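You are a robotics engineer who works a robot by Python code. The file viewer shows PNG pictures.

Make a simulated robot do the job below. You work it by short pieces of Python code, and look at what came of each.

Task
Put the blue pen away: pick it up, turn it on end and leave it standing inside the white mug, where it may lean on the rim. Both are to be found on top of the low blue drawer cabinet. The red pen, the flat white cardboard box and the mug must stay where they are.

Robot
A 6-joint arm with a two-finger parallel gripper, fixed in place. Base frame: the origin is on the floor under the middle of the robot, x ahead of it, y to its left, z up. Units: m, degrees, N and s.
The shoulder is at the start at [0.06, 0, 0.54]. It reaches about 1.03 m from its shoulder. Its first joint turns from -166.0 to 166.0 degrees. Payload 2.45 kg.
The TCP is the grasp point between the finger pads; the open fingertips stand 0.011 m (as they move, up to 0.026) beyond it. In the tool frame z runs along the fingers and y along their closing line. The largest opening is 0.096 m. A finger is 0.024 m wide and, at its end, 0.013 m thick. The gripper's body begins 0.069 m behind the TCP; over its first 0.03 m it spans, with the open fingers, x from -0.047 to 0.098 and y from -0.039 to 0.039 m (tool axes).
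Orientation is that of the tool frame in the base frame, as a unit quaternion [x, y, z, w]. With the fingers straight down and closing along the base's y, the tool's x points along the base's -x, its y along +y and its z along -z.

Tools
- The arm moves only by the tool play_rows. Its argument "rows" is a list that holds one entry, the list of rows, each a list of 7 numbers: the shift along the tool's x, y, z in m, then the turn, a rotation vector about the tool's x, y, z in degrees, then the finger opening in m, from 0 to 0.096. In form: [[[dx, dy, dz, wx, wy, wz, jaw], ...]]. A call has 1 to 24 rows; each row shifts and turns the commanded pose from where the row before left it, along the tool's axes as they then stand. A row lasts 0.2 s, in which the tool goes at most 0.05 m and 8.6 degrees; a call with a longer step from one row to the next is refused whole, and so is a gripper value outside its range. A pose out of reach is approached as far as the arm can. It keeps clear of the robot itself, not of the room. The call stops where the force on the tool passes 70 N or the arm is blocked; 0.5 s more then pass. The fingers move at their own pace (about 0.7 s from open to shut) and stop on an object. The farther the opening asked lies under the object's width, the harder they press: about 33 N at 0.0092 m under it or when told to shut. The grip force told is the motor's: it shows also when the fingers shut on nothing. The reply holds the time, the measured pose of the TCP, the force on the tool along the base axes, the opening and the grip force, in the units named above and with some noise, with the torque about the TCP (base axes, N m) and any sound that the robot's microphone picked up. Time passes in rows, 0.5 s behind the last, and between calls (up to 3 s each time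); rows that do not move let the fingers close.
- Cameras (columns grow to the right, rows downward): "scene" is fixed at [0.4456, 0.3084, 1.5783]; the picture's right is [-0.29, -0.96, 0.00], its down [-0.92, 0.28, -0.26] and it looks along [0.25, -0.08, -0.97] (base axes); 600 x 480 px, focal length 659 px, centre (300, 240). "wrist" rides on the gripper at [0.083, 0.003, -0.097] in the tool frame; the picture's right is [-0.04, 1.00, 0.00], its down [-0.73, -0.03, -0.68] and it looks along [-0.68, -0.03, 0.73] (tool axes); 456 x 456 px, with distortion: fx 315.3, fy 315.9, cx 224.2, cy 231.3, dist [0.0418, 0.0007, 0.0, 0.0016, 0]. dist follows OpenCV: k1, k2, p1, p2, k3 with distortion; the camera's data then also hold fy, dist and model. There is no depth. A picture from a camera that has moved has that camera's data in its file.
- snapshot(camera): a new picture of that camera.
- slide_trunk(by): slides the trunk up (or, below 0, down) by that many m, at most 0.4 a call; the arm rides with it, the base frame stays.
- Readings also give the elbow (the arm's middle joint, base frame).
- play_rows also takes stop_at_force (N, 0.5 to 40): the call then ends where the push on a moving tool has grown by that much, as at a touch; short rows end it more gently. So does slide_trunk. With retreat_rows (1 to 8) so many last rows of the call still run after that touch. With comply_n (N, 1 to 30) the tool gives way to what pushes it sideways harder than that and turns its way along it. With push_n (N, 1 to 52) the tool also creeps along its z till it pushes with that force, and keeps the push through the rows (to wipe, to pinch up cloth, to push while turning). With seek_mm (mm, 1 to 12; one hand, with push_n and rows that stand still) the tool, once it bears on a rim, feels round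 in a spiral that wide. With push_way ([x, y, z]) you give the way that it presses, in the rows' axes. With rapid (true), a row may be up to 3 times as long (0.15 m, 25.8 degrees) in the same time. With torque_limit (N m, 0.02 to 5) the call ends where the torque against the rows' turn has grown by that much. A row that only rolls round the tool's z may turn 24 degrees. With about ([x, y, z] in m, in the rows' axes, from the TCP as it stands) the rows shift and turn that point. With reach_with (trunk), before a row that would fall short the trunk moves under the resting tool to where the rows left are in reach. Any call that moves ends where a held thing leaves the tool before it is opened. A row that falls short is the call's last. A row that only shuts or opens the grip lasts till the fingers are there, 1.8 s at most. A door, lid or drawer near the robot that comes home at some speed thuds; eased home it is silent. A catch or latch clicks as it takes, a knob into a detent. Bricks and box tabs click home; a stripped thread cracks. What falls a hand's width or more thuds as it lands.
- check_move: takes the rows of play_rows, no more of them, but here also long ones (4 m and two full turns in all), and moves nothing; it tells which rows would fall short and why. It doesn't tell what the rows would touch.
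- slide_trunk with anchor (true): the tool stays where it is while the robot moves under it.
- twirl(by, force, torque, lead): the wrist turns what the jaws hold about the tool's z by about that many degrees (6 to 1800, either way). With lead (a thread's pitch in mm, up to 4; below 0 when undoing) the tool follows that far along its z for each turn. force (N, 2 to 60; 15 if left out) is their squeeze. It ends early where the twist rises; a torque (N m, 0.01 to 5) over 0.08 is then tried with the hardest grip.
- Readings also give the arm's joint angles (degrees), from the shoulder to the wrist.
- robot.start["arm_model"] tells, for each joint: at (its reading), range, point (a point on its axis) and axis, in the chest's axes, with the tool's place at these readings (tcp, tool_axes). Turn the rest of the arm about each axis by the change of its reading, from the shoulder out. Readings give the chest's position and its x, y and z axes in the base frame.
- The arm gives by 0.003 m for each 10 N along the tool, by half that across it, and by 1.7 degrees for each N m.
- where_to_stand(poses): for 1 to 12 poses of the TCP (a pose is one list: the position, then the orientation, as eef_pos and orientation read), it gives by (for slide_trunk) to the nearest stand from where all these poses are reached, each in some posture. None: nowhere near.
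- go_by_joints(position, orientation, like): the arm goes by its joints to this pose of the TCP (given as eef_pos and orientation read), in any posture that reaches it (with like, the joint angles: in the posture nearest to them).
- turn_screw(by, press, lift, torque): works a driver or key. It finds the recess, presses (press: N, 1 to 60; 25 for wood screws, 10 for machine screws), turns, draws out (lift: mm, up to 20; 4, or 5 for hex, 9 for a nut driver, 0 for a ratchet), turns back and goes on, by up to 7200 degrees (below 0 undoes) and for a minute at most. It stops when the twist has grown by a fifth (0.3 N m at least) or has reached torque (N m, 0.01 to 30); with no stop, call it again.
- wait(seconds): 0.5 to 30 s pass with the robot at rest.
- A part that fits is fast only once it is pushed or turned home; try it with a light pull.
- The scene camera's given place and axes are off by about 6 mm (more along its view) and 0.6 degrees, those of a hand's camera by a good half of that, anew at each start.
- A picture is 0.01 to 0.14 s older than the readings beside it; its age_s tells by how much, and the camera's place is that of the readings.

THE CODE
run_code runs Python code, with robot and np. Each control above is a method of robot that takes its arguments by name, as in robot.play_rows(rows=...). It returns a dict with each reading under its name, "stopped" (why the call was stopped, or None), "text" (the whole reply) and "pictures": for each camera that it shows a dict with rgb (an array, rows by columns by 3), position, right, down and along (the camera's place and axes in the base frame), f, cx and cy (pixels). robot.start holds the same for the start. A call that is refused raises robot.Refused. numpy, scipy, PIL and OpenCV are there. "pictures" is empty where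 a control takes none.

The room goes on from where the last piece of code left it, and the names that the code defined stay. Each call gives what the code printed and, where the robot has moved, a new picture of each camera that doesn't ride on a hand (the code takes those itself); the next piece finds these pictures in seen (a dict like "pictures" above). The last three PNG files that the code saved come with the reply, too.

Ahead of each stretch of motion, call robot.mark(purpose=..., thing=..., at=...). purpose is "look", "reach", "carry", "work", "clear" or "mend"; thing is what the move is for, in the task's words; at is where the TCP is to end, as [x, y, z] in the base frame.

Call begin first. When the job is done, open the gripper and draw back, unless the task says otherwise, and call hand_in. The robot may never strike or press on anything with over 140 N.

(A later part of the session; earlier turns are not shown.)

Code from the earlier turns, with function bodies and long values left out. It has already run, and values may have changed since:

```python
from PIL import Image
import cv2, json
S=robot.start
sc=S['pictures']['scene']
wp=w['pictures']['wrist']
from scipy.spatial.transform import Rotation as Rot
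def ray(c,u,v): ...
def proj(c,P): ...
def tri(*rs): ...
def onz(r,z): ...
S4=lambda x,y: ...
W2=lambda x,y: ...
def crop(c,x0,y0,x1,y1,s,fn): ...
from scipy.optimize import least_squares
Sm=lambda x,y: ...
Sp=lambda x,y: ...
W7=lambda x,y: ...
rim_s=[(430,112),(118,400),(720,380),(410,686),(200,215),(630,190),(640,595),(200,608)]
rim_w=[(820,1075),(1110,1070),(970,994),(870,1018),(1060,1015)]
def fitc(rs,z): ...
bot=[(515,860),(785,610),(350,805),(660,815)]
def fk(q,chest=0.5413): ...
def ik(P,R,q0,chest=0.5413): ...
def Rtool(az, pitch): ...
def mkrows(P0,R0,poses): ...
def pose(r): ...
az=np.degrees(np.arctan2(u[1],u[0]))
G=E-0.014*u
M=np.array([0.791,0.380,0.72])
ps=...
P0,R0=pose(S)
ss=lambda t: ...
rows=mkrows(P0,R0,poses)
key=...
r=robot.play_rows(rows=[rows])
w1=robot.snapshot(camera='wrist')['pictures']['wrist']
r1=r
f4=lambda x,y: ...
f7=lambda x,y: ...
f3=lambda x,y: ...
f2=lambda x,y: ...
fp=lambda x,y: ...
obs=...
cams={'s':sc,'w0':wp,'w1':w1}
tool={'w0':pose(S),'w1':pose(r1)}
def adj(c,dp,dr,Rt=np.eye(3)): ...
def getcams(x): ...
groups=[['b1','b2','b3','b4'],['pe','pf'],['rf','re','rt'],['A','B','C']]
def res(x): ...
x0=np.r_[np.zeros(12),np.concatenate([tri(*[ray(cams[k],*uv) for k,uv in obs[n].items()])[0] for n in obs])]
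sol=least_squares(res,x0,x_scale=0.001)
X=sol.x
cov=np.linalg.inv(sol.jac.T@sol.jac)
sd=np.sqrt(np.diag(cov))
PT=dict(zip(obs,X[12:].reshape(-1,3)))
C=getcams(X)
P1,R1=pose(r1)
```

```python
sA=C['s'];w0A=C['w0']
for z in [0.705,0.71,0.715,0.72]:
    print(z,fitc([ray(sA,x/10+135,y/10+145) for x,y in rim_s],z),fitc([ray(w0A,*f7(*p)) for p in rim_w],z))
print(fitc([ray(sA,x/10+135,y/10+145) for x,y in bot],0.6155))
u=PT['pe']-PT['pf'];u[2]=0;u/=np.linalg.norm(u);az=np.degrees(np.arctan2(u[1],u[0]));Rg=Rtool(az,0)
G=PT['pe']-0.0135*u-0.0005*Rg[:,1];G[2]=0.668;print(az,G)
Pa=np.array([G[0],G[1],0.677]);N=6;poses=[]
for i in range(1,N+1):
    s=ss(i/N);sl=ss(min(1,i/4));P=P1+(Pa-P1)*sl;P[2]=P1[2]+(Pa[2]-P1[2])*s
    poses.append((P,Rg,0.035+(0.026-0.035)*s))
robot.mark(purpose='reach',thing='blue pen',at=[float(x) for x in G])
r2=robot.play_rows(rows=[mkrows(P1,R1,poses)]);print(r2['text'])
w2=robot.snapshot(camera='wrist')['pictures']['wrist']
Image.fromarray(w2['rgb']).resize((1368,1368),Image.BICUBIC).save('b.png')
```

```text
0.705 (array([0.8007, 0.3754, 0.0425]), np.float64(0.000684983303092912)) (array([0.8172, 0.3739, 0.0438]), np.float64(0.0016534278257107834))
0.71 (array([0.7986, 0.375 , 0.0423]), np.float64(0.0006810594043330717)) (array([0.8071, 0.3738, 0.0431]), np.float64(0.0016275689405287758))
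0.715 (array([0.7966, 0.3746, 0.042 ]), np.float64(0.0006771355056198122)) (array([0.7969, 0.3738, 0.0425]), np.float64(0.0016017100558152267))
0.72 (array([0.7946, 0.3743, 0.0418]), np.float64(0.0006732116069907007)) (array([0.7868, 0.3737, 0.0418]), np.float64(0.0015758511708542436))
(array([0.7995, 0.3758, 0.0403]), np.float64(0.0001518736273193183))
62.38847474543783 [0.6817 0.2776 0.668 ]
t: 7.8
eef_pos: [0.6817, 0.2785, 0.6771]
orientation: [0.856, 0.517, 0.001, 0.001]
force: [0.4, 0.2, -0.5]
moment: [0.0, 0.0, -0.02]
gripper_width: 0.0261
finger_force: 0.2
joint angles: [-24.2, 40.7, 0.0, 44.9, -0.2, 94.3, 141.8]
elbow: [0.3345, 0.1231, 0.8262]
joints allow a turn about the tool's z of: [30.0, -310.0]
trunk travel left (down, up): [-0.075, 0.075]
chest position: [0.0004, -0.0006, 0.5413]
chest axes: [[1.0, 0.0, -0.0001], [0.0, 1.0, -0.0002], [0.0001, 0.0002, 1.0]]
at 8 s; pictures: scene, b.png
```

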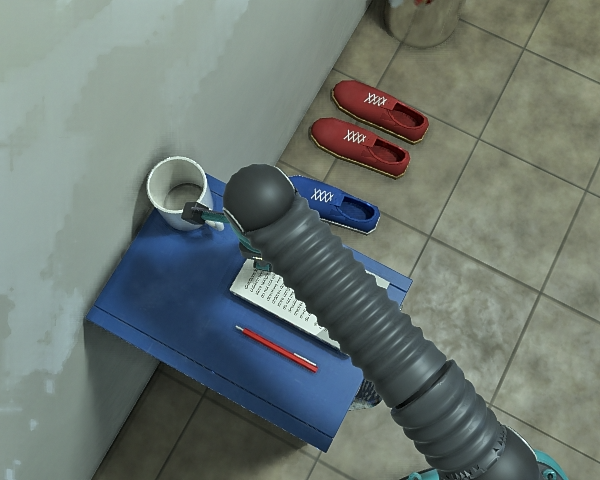

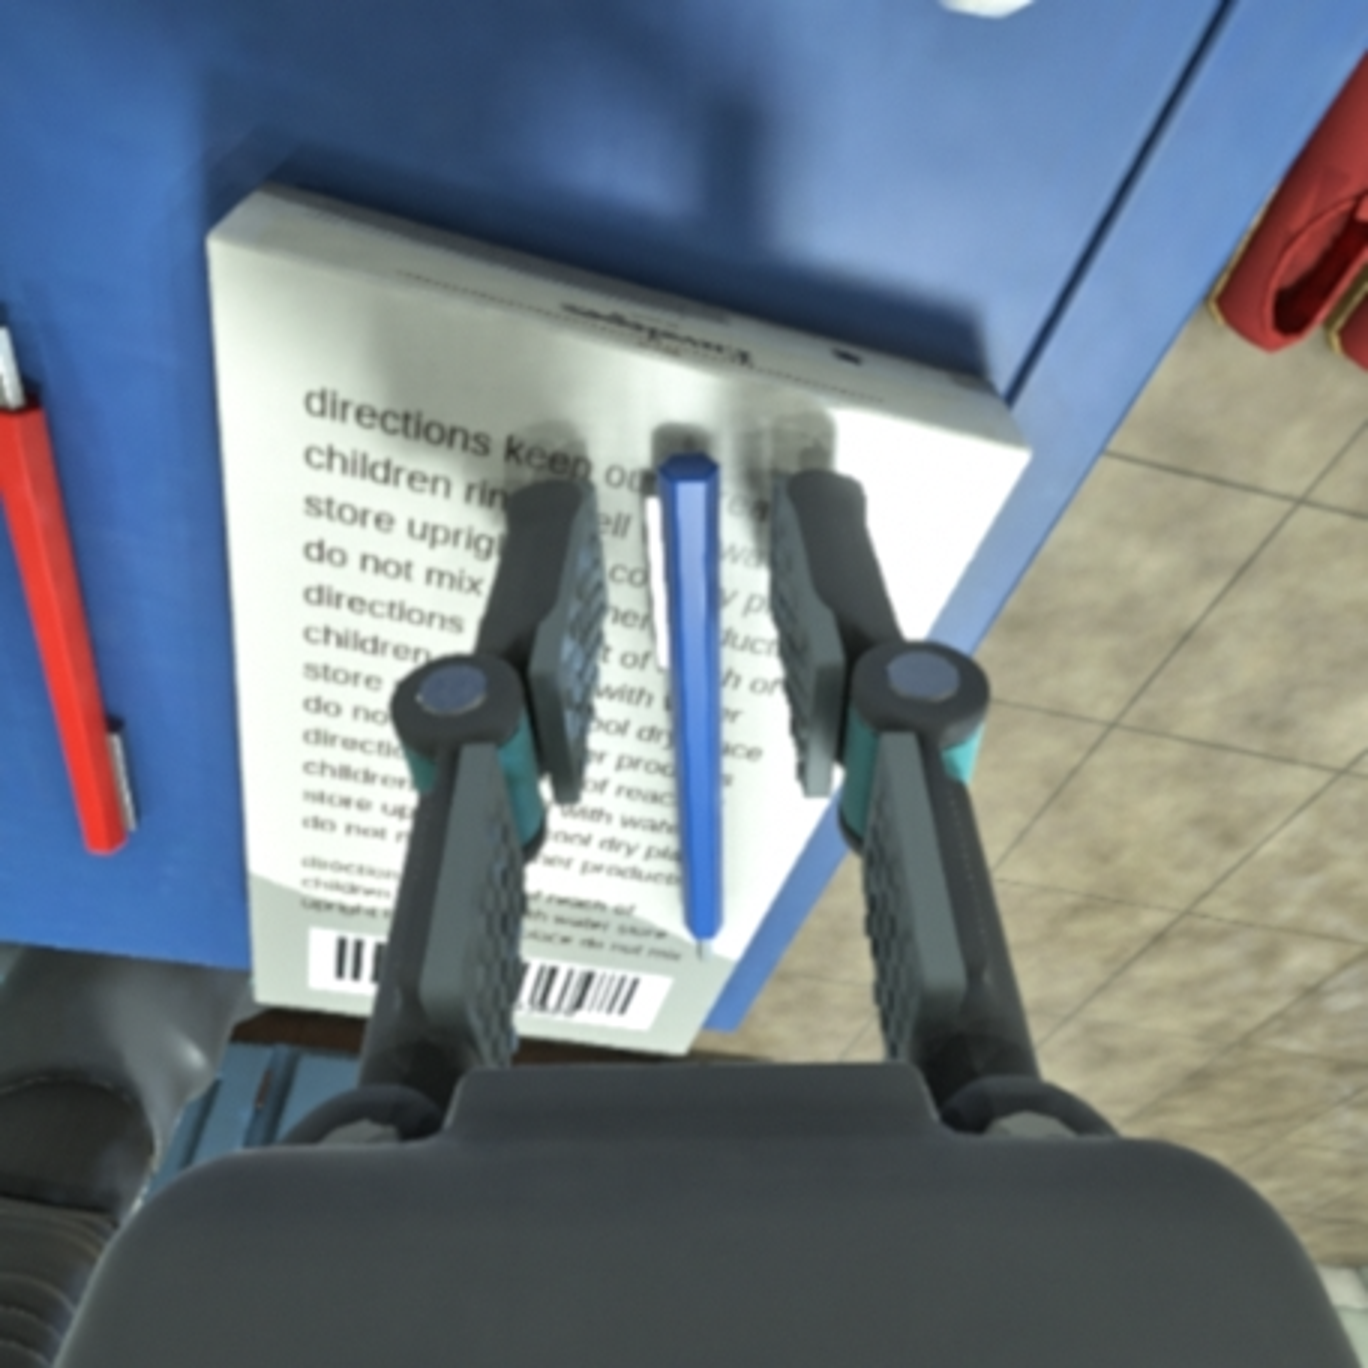

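```python
cams['w2']=w2;tool['w2']=pose(r2)
for n,p in {'b1':(207,238),'b2':(1031,452),'b3':(256,1001),'b4':(687,1054),'pe':(689,466),'pf':(704,930),'re':(105,845),'C':(737,1031)}.items(): obs[n]['w2']=f3(*p)
sol=least_squares(res,X,x_scale=0.001);X=sol.x;cov=np.linalg.inv(sol.jac.T@sol.jac);sd=np.sqrt(np.diag(cov))
print('rms',np.sqrt(np.mean(sol.fun**2)),X[:12])
PT=dict(zip(obs,X[12:].reshape(-1,3)))
for n,s_ in zip(obs,sd[12:].reshape(-1,3)): print(n,PT[n],s_)
C=getcams(X);P2,R2=pose(r2)
print('pen in tool',R2.T@(PT['pe']-P2),R2.T@(PT['pf']-P2))
for px,sg in [((592,482),-1),((773,477),1),((607,600),-1),((769,597),1)]:
    o,d=ray(C['w2'],*f3(*px));o=R2.T@(o-P2);d=R2.T@d
    print(px,o+d*(sg*0.013-o[1])/d[1], o+d*(0.026-o[2])/d[2])
crop(w2,160,130,300,240,9,'b.png')
```

```text
rms 0.7292455735978636 [ 0.0006 -0.0018 -0.0025 -0.0068 -0.0026  0.0065 -0.0003 -0.0037 -0.0003
 -0.0003  0.006   0.0027]
b1 [0.6478 0.3466 0.6402] [0.001  0.001  0.0025]
b2 [0.7324 0.2618 0.6399] [0.001  0.0012 0.0025]
b3 [0.5077 0.2057 0.6399] [0.0007 0.0006 0.0025]
b4 [0.5924 0.1214 0.6399] [0.0009 0.001  0.0025]
pe [0.6874 0.2892 0.6451] [0.001  0.0011 0.0025]
pf [0.6316 0.1826 0.6458] [0.0008 0.001  0.0025]
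rf [0.5877 0.3427 0.6206] [0.0009 0.0008 0.0026]
re [0.5035 0.2587 0.6213] [0.0007 0.0006 0.0026]
rt [0.5972 0.3523 0.6208] [0.001  0.0008 0.0026]
A [0.3925 0.2772 0.6151] [0.0009 0.0008 0.0026]
B [0.6717 0.559  0.6145] [0.0019 0.0016 0.0026]
C [0.5897 0.083  0.6145] [0.0009 0.0012 0.0026]
pen in tool [ 0.0121 -0.0001  0.032 ] [-0.1082  0.0002  0.0312]
(592, 482) [ 0.0187 -0.013   0.0171] [ 0.0136 -0.0141  0.026 ]
(773, 477) [0.008  0.013  0.0353] [0.0133 0.0121 0.026 ]
(607, 600) [-0.0027 -0.013   0.0194] [-0.0076 -0.0138  0.026 ]
(769, 597) [-0.0147  0.013   0.0348] [-0.0081  0.0122  0.026 ]
at 8 s; pictures: b.png
```

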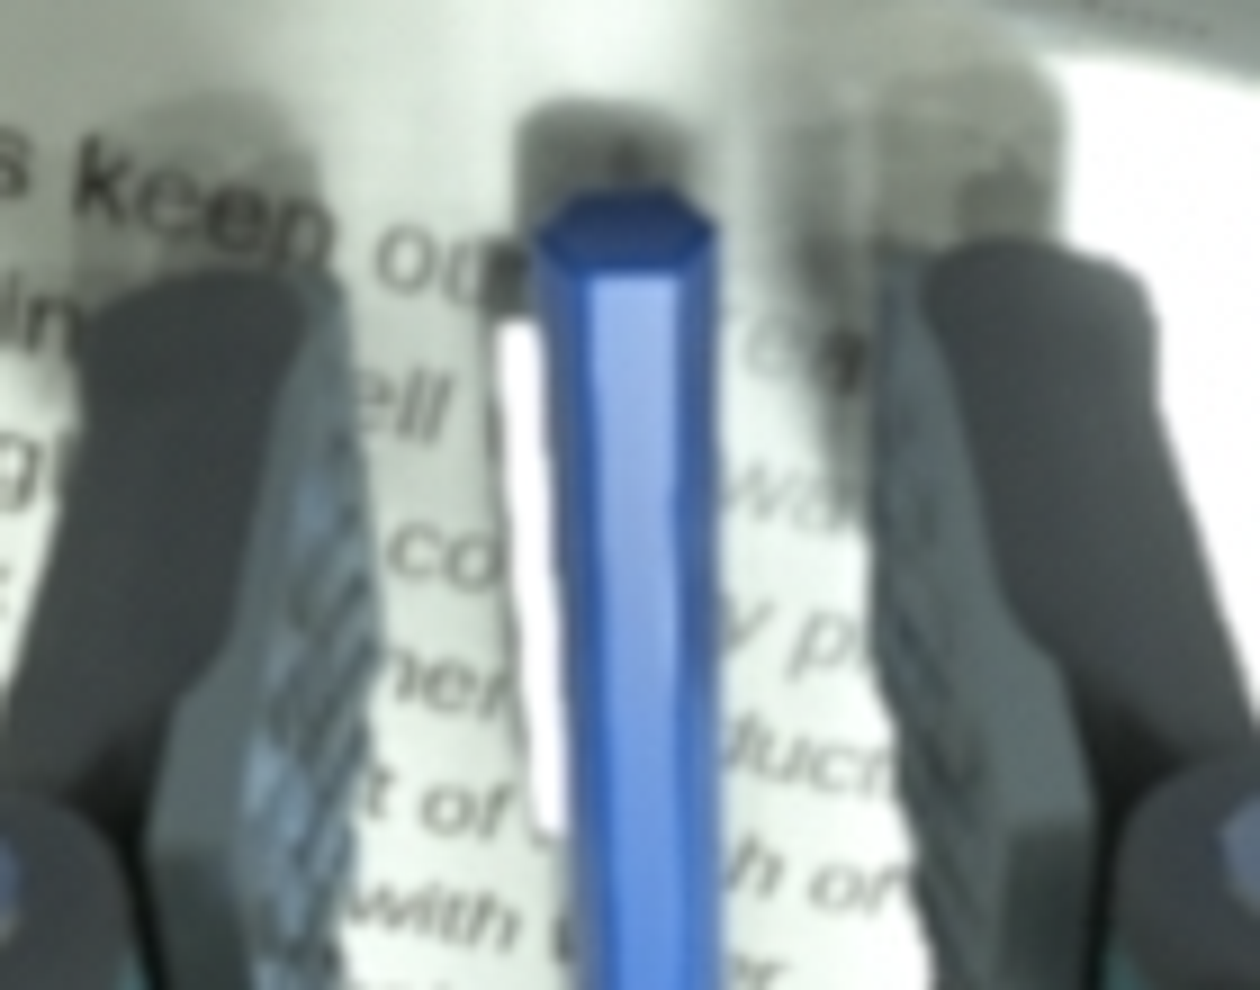

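```python
rows=[[-0.0015,0,0.0025,0,0,0,0.026],[-0.0015,0,0.002,0,0,0,0.026]]+[[0,0,0.001,0,0,0,0.026]]*10+[[0,0,-0.001,0,0,0,0.026]]
robot.mark(purpose='reach',thing='blue pen',at=[0.6803,0.2758,0.667])
r3=robot.play_rows(rows=[rows],stop_at_force=2.0,retreat_rows=1);print(r3['text'])
w3=robot.snapshot(camera='wrist')['pictures']['wrist']
crop(w3,130,100,330,300,6,'b.png')
```

```text
t: 9.8
eef_pos: [0.6806, 0.2764, 0.6713]
orientation: [0.856, 0.517, 0.0, 0.001]
force: [-0.1, -0.6, -0.4]
moment: [0.0, 0.04, 0.0]
gripper_width: 0.0261
finger_force: 0.0
joint angles: [-24.0, 40.0, 0.0, 46.9, -0.2, 93.1, 141.6]
elbow: [0.3322, 0.1207, 0.8321]
joints allow a turn about the tool's z of: [30.0, -310.0]
a touch in row 6; it went on from row 13
trunk travel left (down, up): [-0.075, 0.075]
chest position: [0.0003, -0.0006, 0.5413]
chest axes: [[1.0, 0.0, -0.0001], [0.0, 1.0, -0.0002], [0.0001, 0.0002, 1.0]]
at 10 s; pictures: scene, b.png
```

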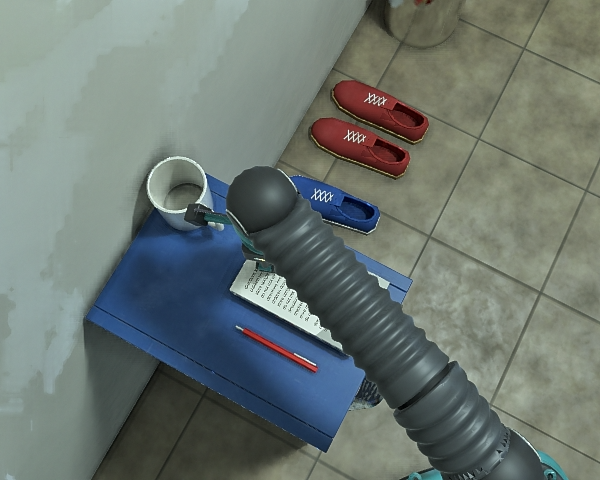

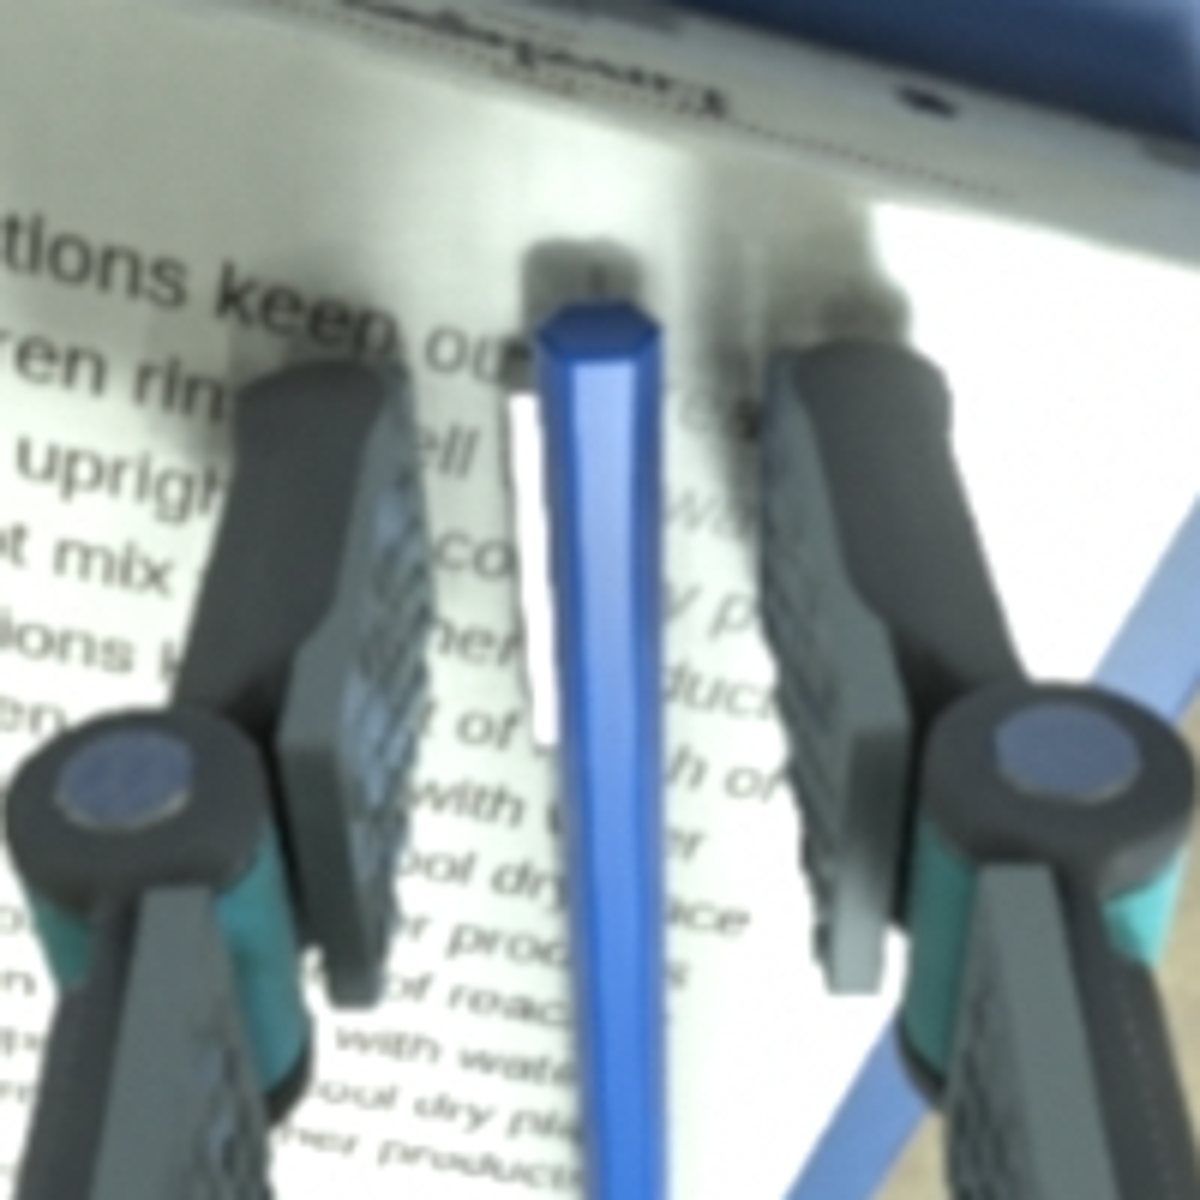

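```python
J=0.002
r4=robot.play_rows(rows=[[[0,0,0,0,0,0,J]]]);print(r4['text'])
w4=robot.snapshot(camera='wrist')['pictures']['wrist']
crop(w4,120,120,340,340,6,'b.png')
```

```text
t: 10.8
eef_pos: [0.6805, 0.2758, 0.671]
orientation: [0.856, 0.517, 0.0, 0.001]
force: [-0.1, -0.4, 0.1]
mean force: [0.03, 0.16, -0.25]
moment: [0.03, -0.03, 0.0]
gripper_width: 0.012
finger_force: 27.9
joint angles: [-24.0, 39.9, 0.0, 47.2, -0.2, 92.9, 141.6]
elbow: [0.3326, 0.121, 0.8357]
joints allow a turn about the tool's z of: [30.0, -310.0]
trunk travel left (down, up): [-0.075, 0.075]
chest position: [0.0004, -0.0006, 0.5413]
chest axes: [[1.0, 0.0, -0.0001], [0.0, 1.0, -0.0002], [0.0001, 0.0002, 1.0]]
at 11 s; pictures: scene, b.png
```

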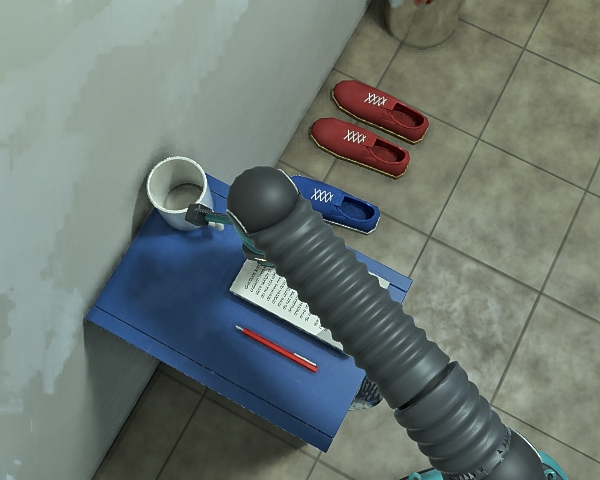

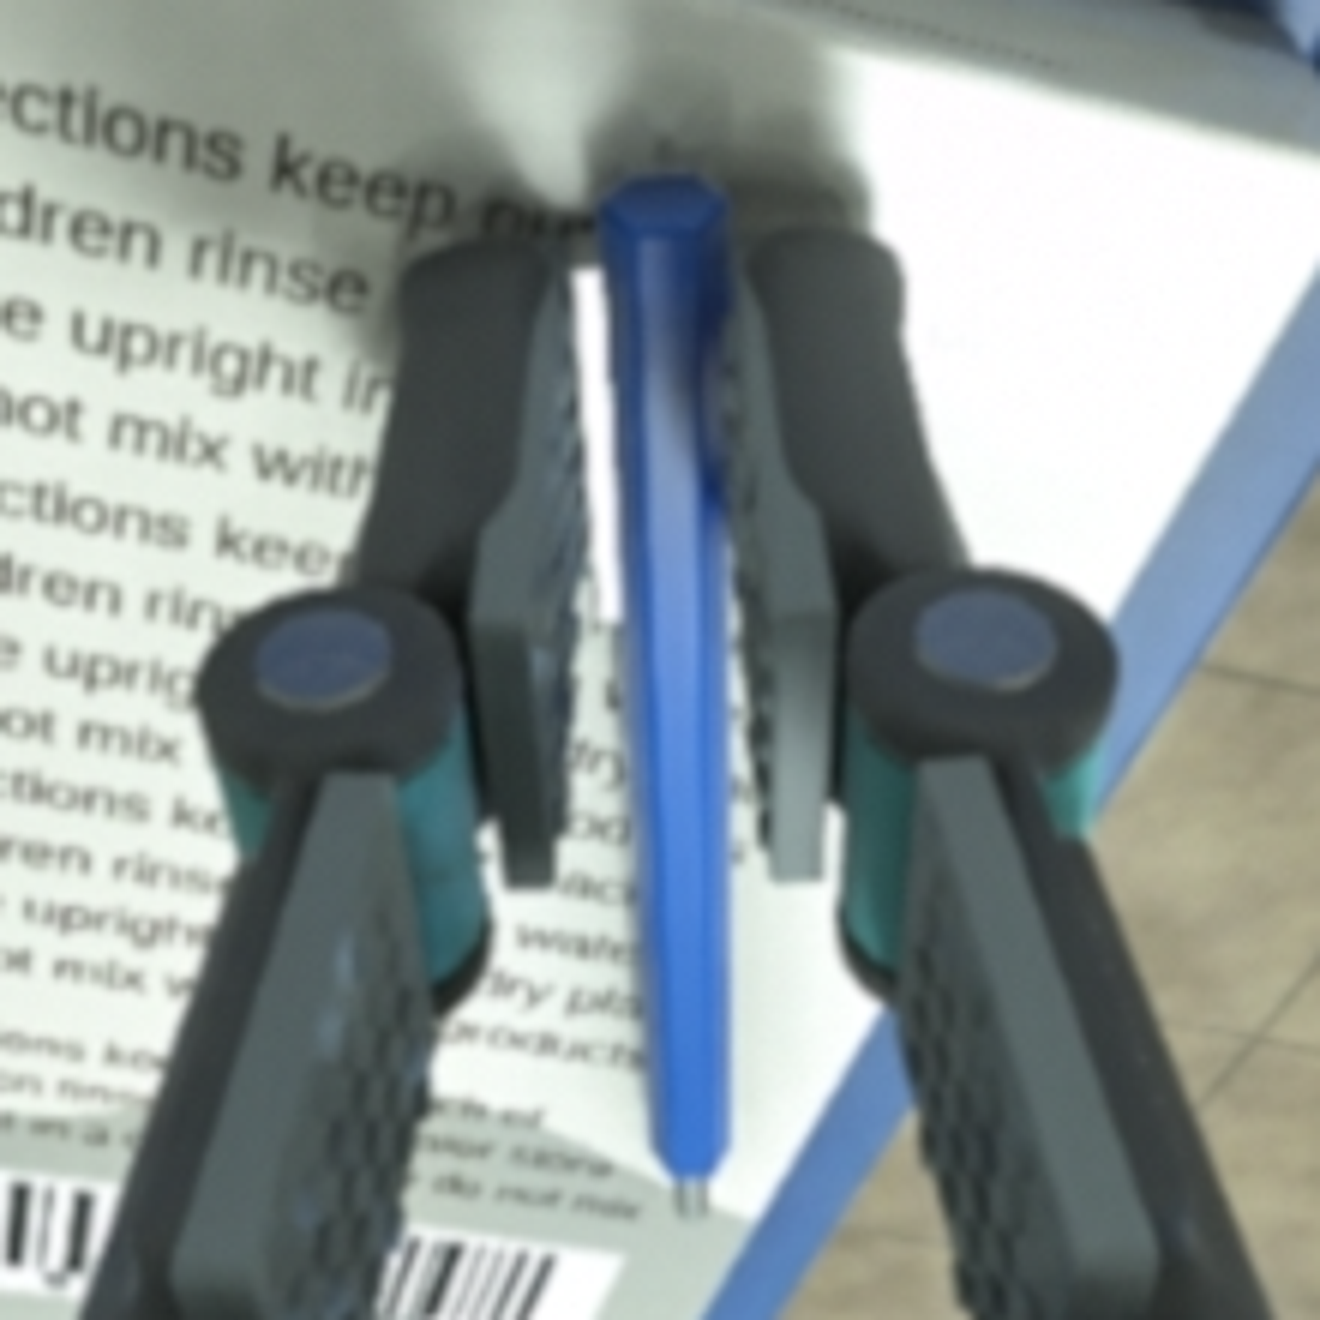

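```python
res0=res
def res1(x):
    P=dict(zip(list(obs),x[12:].reshape(-1,3)))
    return np.r_[res0(x),(P['b1'][2]-0.644)/0.0008]
sol=least_squares(res1,X,x_scale=0.001);X=sol.x;PT=dict(zip(obs,X[12:].reshape(-1,3)));C=getcams(X)
print(X[:12],PT['A'],PT['B'],PT['pe'],PT['pf'])
for z in [0.71,0.715,0.72,0.725]:
    print(z,fitc([ray(C['s'],x/10+135,y/10+145) for x,y in rim_s],z),fitc([ray(C['w0'],*f7(*p)) for p in rim_w],z))
print('wall',[onz(ray(C['s'],*f4(*p)),0)[:2].sum() for p in [(360,935),(110,1358),(905,0)]],[onz(ray(C['w0'],*f2(*p)),0)[:2].sum() for p in [(577,268),(880,0)]])
P4,R4=pose(r4)
print('pen end in tool',R4.T@(PT['pe']-P4),R4.T@(PT['pf']-P4))
tipT=np.array([-0.1195,0.001,0.0225])
M=np.array([0.795,0.375,0.718]);azf=52;pf=78;h=np.array([np.cos(np.radians(azf)),np.sin(np.radians(azf)),0])
tip0=P4+R4@tipT;tip1=M-0.008*h+[0,0,0.025]
N=22;poses=[];q=np.array(r4['joint angles'])
for i in range(1,N+1):
    t=i/N;s=ss(np.clip((t-0.08)/0.92,0,1));sz=ss(min(1,t/0.5));sx=ss(np.clip((t-0.1)/0.9,0,1))
    R=Rtool(az+(azf-az)*s,pf*s);tp=tip0+(tip1-tip0)*sx;tp[2]=tip0[2]+(tip1[2]-tip0[2])*(0.6*ss(min(1,t/0.3))*0.6+0.64*ss(np.clip(t/0.8,0,1)))
    P=tp-R@tipT;poses.append((P,R,J));q,e=ik(P,R,q)
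    cam=P+R@[0.11,0,-0.09];ft=P+R@[0.012,0,0.026]
    print(i,P.round(3),tp.round(3),'tip-mug',round(np.linalg.norm((tp-M)[:2]),3),'cam',cam.round(3),'wall',round((1.247-cam[:2].sum())*.707,3),round((1.247-ft[:2].sum())*.707,3),q.round(0),round(e,2))
rows=mkrows(P4,R4,poses);print(np.linalg.norm(np.array(rows)[:,:3],axis=1).max(),np.linalg.norm(np.array(rows)[:,3:6],axis=1).max())
print(robot.check_move(rows=[rows])['text'])
```

```text
[ 0.0005 -0.0021 -0.0012 -0.0068 -0.0029  0.0069 -0.0007 -0.0039 -0.0034
 -0.0001  0.0061  0.0025] [0.3927 0.2771 0.6185] [0.6713 0.5585 0.6179] [0.6871 0.2891 0.6486] [0.6314 0.1828 0.6492]
0.71 (array([0.7973, 0.3754, 0.0422]), np.float64(0.0006723672342580297)) (array([0.8076, 0.3742, 0.0431]), np.float64(0.0015591861434198842))
0.715 (array([0.7952, 0.375 , 0.042 ]), np.float64(0.0006684902951454158)) (array([0.7976, 0.3741, 0.0424]), np.float64(0.0015346667495567262))
0.72 (array([0.7932, 0.3746, 0.0417]), np.float64(0.0006646133562382348)) (array([0.7876, 0.3741, 0.0418]), np.float64(0.0015101473561815806))
0.725 (array([0.7912, 0.3742, 0.0415]), np.float64(0.0006607364174517696)) (array([0.7776, 0.374 , 0.0411]), np.float64(0.0014856279619191448))
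wall [np.float64(1.2382977543304716), np.float64(1.2388109162700105), np.float64(1.2431263134243258)] [np.float64(1.2447662310138408), np.float64(1.252987913597172)]
pen end in tool [ 0.0148 -0.0004  0.0224] [-0.1051 -0.0002  0.0219]
1 [0.68  0.276 0.674] [0.626 0.17  0.651] tip-mug 0.266 cam [0.731 0.373 0.764] wall 0.101 0.194 [-24.  40.   0.  47.  -0.  93. 142.] 0.0
2 [0.68  0.276 0.681] [0.626 0.17  0.658] tip-mug 0.266 cam [0.731 0.373 0.771] wall 0.101 0.194 [-24.  40.   0.  46.   0.  94. 142.] 0.0
3 [0.681 0.276 0.692] [0.627 0.17  0.668] tip-mug 0.265 cam [0.732 0.373 0.784] wall 0.101 0.193 [-24.  40.   0.  43.   1.  96. 142.] 0.0
4 [0.684 0.279 0.707] [0.63  0.174 0.679] tip-mug 0.26 cam [0.734 0.373 0.802] wall 0.099 0.188 [-24.  41.   0.  40.   2.  97. 142.] 0.0
5 [0.689 0.284 0.723] [0.635 0.18  0.689] tip-mug 0.252 cam [0.737 0.373 0.823] wall 0.097 0.18 [-23.  42.   0.  37.   3.  98. 142.] 0.0
6 [0.696 0.29  0.739] [0.642 0.189 0.698] tip-mug 0.241 cam [0.742 0.373 0.844] wall 0.094 0.17 [-23.  43.   0.  33.   6.  98. 143.] 0.0
7 [0.704 0.297 0.752] [0.65  0.199 0.704] tip-mug 0.228 cam [0.746 0.372 0.865] wall 0.091 0.158 [-22.  43.   0.  30.   8.  97. 143.] 0.0
8 [0.712 0.304 0.766] [0.66  0.211 0.709] tip-mug 0.213 cam [0.751 0.371 0.886] wall 0.088 0.144 [-22.  43.   0.  28.  11.  95. 144.] 0.0
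9 [0.721 0.312 0.781] [0.671 0.224 0.714] tip-mug 0.196 cam [0.755 0.369 0.906] wall 0.087 0.131 [-21.  43.   0.  27.  14.  92. 144.] 0.0
10 [0.731 0.319 0.795] [0.682 0.238 0.719] tip-mug 0.178 cam [0.759 0.366 0.927] wall 0.087 0.117 [-20.  42.   0.  27.  17.  87. 144.] 0.0
11 [0.74  0.326 0.809] [0.694 0.253 0.724] tip-mug 0.159 cam [0.761 0.361 0.945] wall 0.088 0.104 [-20.  41.   0.  30.  20.  82. 144.] 0.0
12 [0.748 0.333 0.822] [0.707 0.268 0.729] tip-mug 0.139 cam [0.763 0.356 0.962] wall 0.091 0.092 [-19.  39.   0.  33.  24.  76. 143.] 0.0
13 [0.756 0.34  0.834] [0.719 0.283 0.733] tip-mug 0.12 cam [0.763 0.35  0.975] wall 0.094 0.081 [-19.  37.   0.  37.  28.  69. 141.] 0.0
14 [0.763 0.345 0.844] [0.731 0.297 0.736] tip-mug 0.1 cam [0.762 0.345 0.986] wall 0.099 0.071 [-19.  35.   0.  42.  32.  62. 139.] 0.0
15 [0.769 0.351 0.851] [0.743 0.312 0.739] tip-mug 0.082 cam [0.761 0.339 0.993] wall 0.104 0.062 [-18.  34.   0.  46.  37.  56. 135.] 0.0
16 [0.775 0.356 0.857] [0.754 0.325 0.742] tip-mug 0.065 cam [0.759 0.334 0.997] wall 0.109 0.054 [-18.  33.   0.  49.  42.  50. 131.] 0.0
17 [0.78  0.36  0.861] [0.764 0.337 0.743] tip-mug 0.049 cam [0.757 0.33  0.998] wall 0.113 0.048 [-18.  32.   0.  53.  48.  45. 126.] 0.0
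18 [0.784 0.364 0.863] [0.773 0.348 0.743] tip-mug 0.035 cam [0.755 0.326 0.997] wall 0.117 0.042 [-18.  31.   0.  56.  54.  41. 120.] 0.0
19 [0.787 0.367 0.864] [0.78  0.356 0.743] tip-mug 0.024 cam [0.754 0.324 0.995] wall 0.12 0.038 [-18.  31.   0.  58.  61.  38. 115.] 0.0
20 [0.789 0.369 0.864] [0.785 0.363 0.743] tip-mug 0.015 cam [0.752 0.322 0.993] wall 0.122 0.035 [-18.  31.   0.  60.  66.  36. 110.] 0.0
21 [0.791 0.371 0.865] [0.789 0.367 0.743] tip-mug 0.01 cam [0.751 0.321 0.991] wall 0.124 0.033 [-19.  31.   0.  61.  69.  35. 107.] 0.0
22 [0.791 0.372 0.865] [0.79  0.369 0.743] tip-mug 0.008 cam [0.751 0.32  0.991] wall 0.124 0.032 [-19.  30.   0.  61.  71.  35. 105.] 0.0
0.018702549756519773 5.818666210231332
every row is in reach
at 11 s; pictures: scene
```

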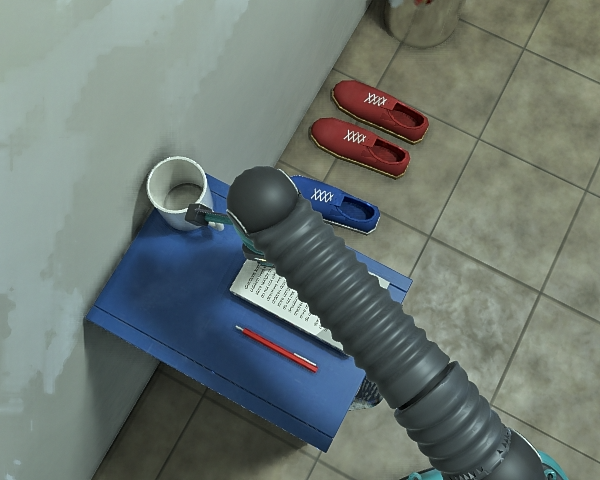

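```python
Rf=Rtool(azf,pf);Pend=np.array([M[0],M[1],0.626])-Rf@tipT
robot.mark(purpose='carry',thing='blue pen',at=[float(x) for x in Pend])
r5=robot.play_rows(rows=[rows]);print(r5['text'])
w5=robot.snapshot(camera='wrist')['pictures']['wrist']
Image.fromarray(w5['rgb']).resize((1368,1368),Image.BICUBIC).save('b.png')
s5=robot.snapshot(camera='scene')['pictures']['scene']
crop(s5,110,110,270,270,7,'a.png')
```

```text
t: 15.6
eef_pos: [0.7896, 0.3726, 0.8658]
orientation: [0.698, 0.34, 0.566, -0.276]
force: [0.4, -0.5, -0.3]
moment: [0.0, 0.0, 0.02]
gripper_width: 0.0116
finger_force: 28.9
joint angles: [-18.6, 30.5, 0.0, 60.5, 70.4, 35.0, 105.7]
elbow: [0.2901, 0.078, 0.877]
joints allow a turn about the tool's z of: [60.0, -270.0]
trunk travel left (down, up): [-0.075, 0.075]
chest position: [0.0004, -0.0006, 0.5413]
chest axes: [[1.0, 0.0, -0.0001], [0.0, 1.0, -0.0002], [0.0001, 0.0002, 1.0]]
at 16 s; pictures: scene, b.png, a.png
```

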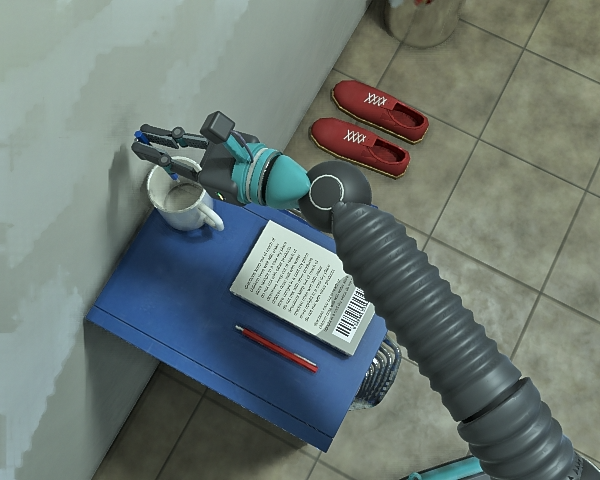

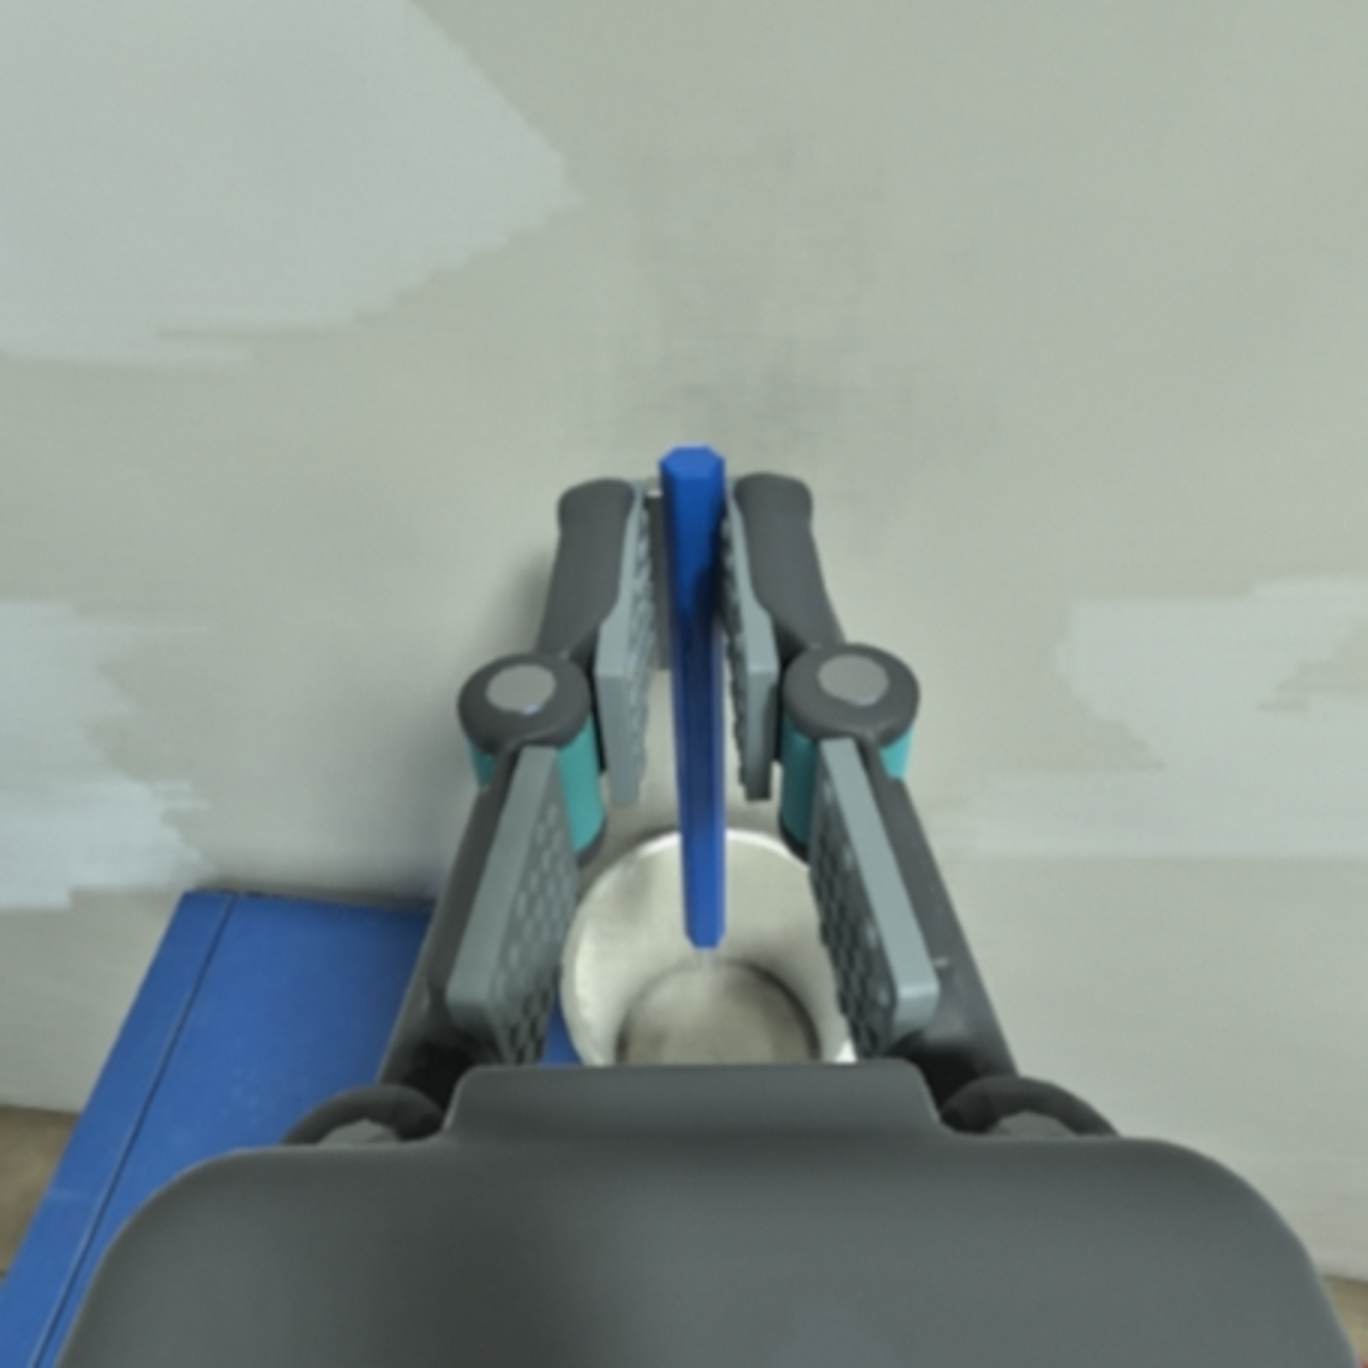

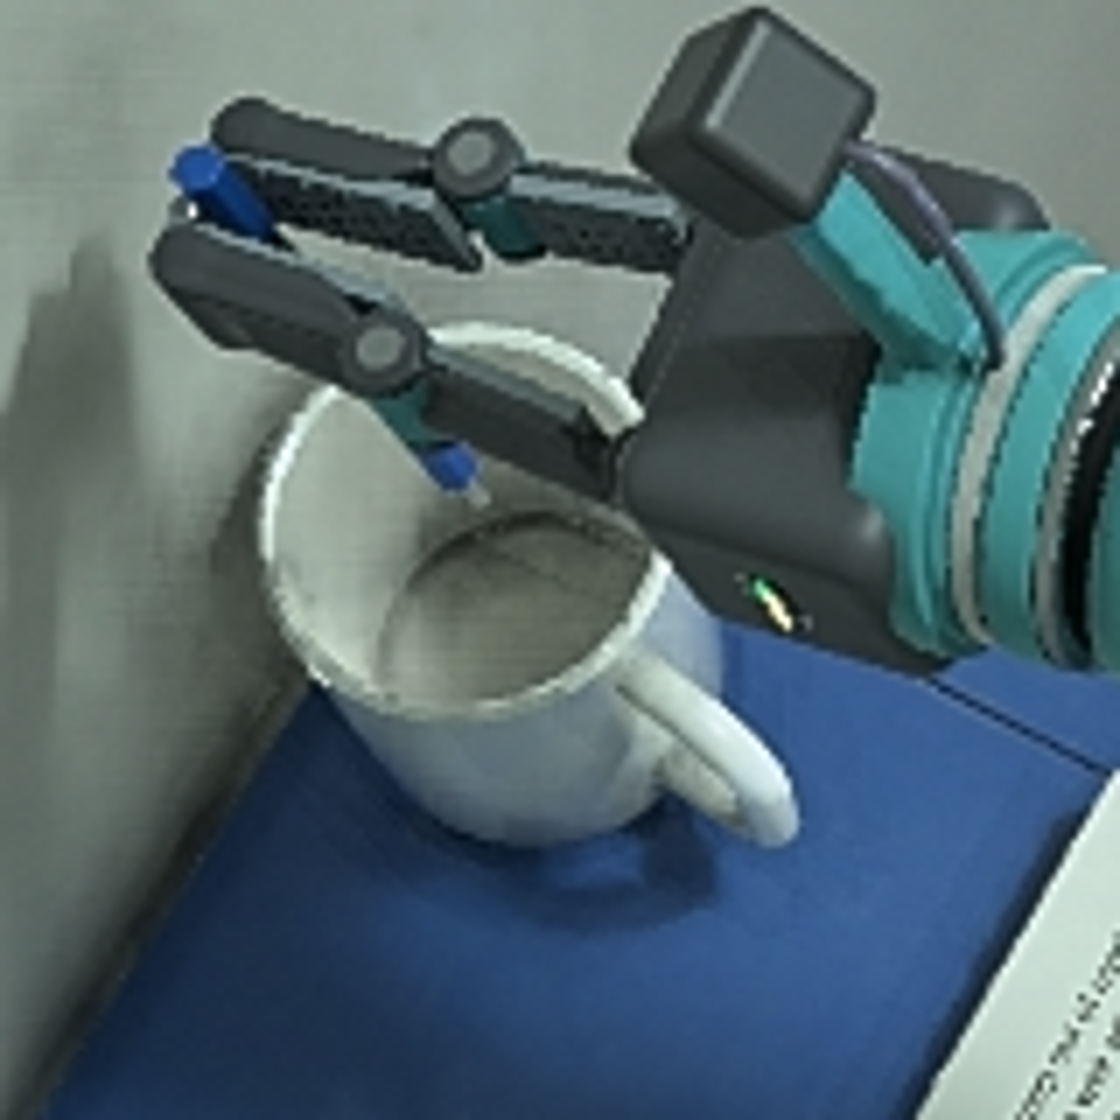

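```python
P5,R5=pose(r5);w5A=adj(w5,X[6:9],X[9:12],R5);f5=lambda x,y:(x/7+110,y/7+110)
print('tip',tri(ray(C['s'],*f5(483,501)),ray(w5A,*f3(706,970))),P5+R5@tipT)
print('end',tri(ray(C['s'],*f5(198,166)),ray(w5A,*f3(692,461))),P5+R5@[0.0148,0,0.0224])
rim5=[(560,980),(570,925),(610,866),(660,836),(740,828),(790,845),(582,1058)]
for z in [0.71,0.715,0.72,0.725]: print(z,fitc([ray(w5A,*f3(*p)) for p in rim5],z))
for z in [0.62,0.625,0.63]: print(z,fitc([ray(w5A,*f3(*p)) for p in [(616,1055),(630,1005),(670,970),(720,958),(775,976),(810,1015),(821,1055)]],z))
img=np.array(Image.fromarray(w5['rgb']).resize((1368,1368),Image.BICUBIC))
for a in np.radians(np.arange(0,360,10)):
    for rr,z,col in [(0.0418,0.718,(255,0,0)),(0.036,0.625,(0,255,0))]:
        p=proj(w5A,[M[0]+rr*np.cos(a),M[1]+rr*np.sin(a),z])*3;cv2.circle(img,(int(p[0]),int(p[1])),2,col,-1)
Image.fromarray(img[750:1200,480:930]).resize((900,900)).save('b.png')
```

```text
tip (array([0.7877, 0.3695, 0.7444]), [0.0007, 0.0007]) [0.7887 0.3699 0.7442]
end (array([0.8035, 0.3897, 0.8774]), [0.0008, 0.0008]) [0.805  0.3923 0.8757]
0.71 (array([0.7984, 0.379 , 0.0429]), np.float64(8.06623885337629e-05))
0.715 (array([0.7972, 0.3776, 0.0421]), np.float64(7.909111760740634e-05))
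0.72 (array([0.7961, 0.3762, 0.0412]), np.float64(7.75198466708843e-05))
0.725 (array([0.795 , 0.3748, 0.0404]), np.float64(7.59485757449857e-05))
0.62 (array([0.798 , 0.3781, 0.0363]), np.float64(0.0005550289841001754))
0.625 (array([0.7972, 0.3771, 0.0358]), np.float64(0.0005470240387258143))
0.63 (array([0.7963, 0.3761, 0.0352]), np.float64(0.0005390190933691891))
at 16 s; pictures: b.png
```

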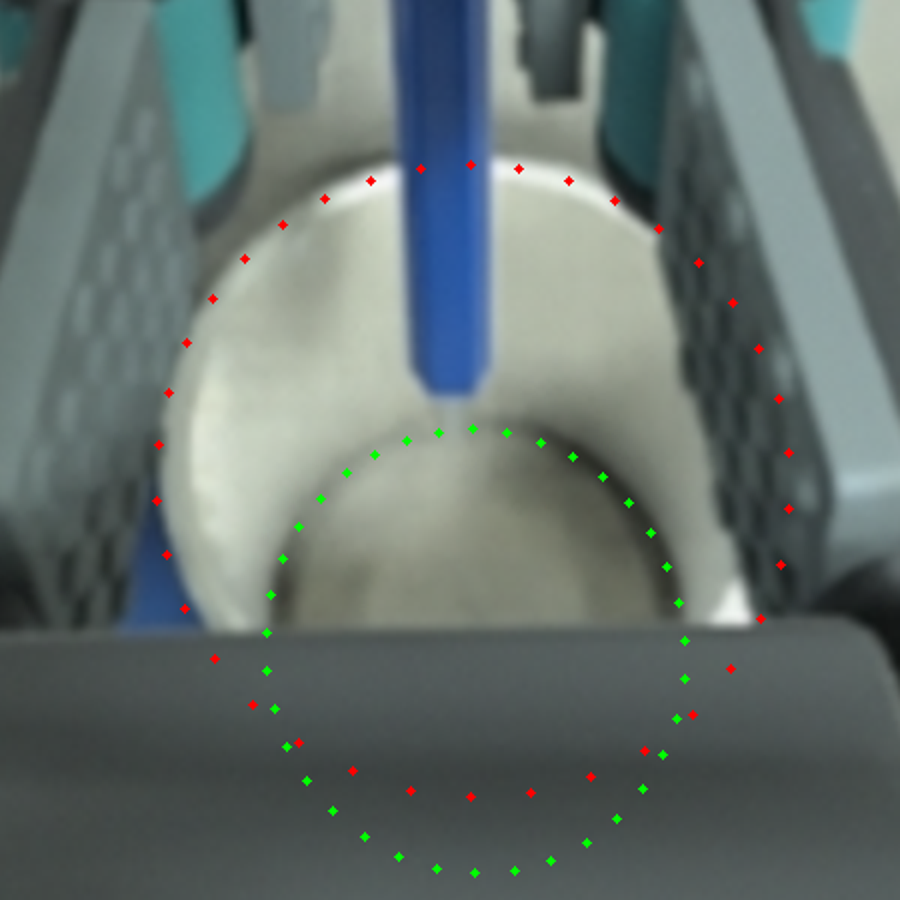

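```python
M=np.array([0.796,0.376,0.717]);pf2=75
tipA=P5+R5@tipT;tipB=np.array([M[0],M[1],0.639])-0.003*h
N=10;poses=[]
for i in range(1,N+1):
    s=ss(i/N);R=Rtool(azf,pf+(pf2-pf)*s);poses.append((tipA+(tipB-tipA)*s-R@tipT,R,J))
Pend=poses[-1][0]-[0,0,0.013]
robot.mark(purpose='carry',thing='blue pen',at=[float(x) for x in Pend])
r6=robot.play_rows(rows=[mkrows(P5,R5,poses)]);print(r6['text'])
w6=robot.snapshot(camera='wrist')['pictures']['wrist']
if r6['stopped'] is None and np.linalg.norm(r6['force'])<2:
    P6,R6=pose(r6);dn=R6.T@np.array([0,0,-1.])
    rows=[[*map(float,dn*d),0,0,0,J] for d in [0.003,0.002]+[0.0013]*12]
    r7=robot.play_rows(rows=[rows],stop_at_force=2.0);print(r7['text'])
    P7,R7=pose(r7);print('tip',P7+R7@tipT)
w7=robot.snapshot(camera='wrist')['pictures']['wrist']
Image.fromarray(w7['rgb']).resize((1368,1368),Image.BICUBIC).save('b.png')
s7=robot.snapshot(camera='scene')['pictures']['scene']
crop(s7,110,110,270,270,7,'a.png')
```

```text
t: 18.0
eef_pos: [0.8012, 0.3791, 0.7606]
orientation: [0.711, 0.347, 0.55, -0.267]
force: [1.2, 0.1, 0.0]
moment: [0.02, -0.02, 0.0]
gripper_width: 0.0116
finger_force: 29.0
joint angles: [-19.1, 33.2, 0.0, 70.1, 83.4, 32.0, 88.3]
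elbow: [0.3058, 0.0878, 0.8684]
joints allow a turn about the tool's z of: [80.0, -260.0]
trunk travel left (down, up): [-0.075, 0.075]
chest position: [0.0004, -0.0006, 0.5413]
chest axes: [[1.0, 0.0, -0.0001], [0.0, 1.0, -0.0002], [0.0001, 0.0002, 1.0]]
t: 21.2
eef_pos: [0.7996, 0.38, 0.7395]
orientation: [0.712, 0.347, 0.549, -0.266]
force: [0.9, 0.6, 0.5]
moment: [0.01, 0.01, 0.02]
gripper_width: 0.0116
finger_force: 28.5
joint angles: [-19.2, 33.6, 0.0, 72.5, 87.9, 31.7, 82.9]
elbow: [0.3057, 0.087, 0.8621]
joints allow a turn about the tool's z of: [90.0, -250.0]
trunk travel left (down, up): [-0.075, 0.075]
chest position: [0.0004, -0.0006, 0.5413]
chest axes: [[1.0, 0.0, -0.0001], [0.0, 1.0, -0.0002], [0.0001, 0.0002, 1.0]]
tip [0.7952 0.3723 0.6182]
at 21 s; pictures: scene, b.png, a.png
```

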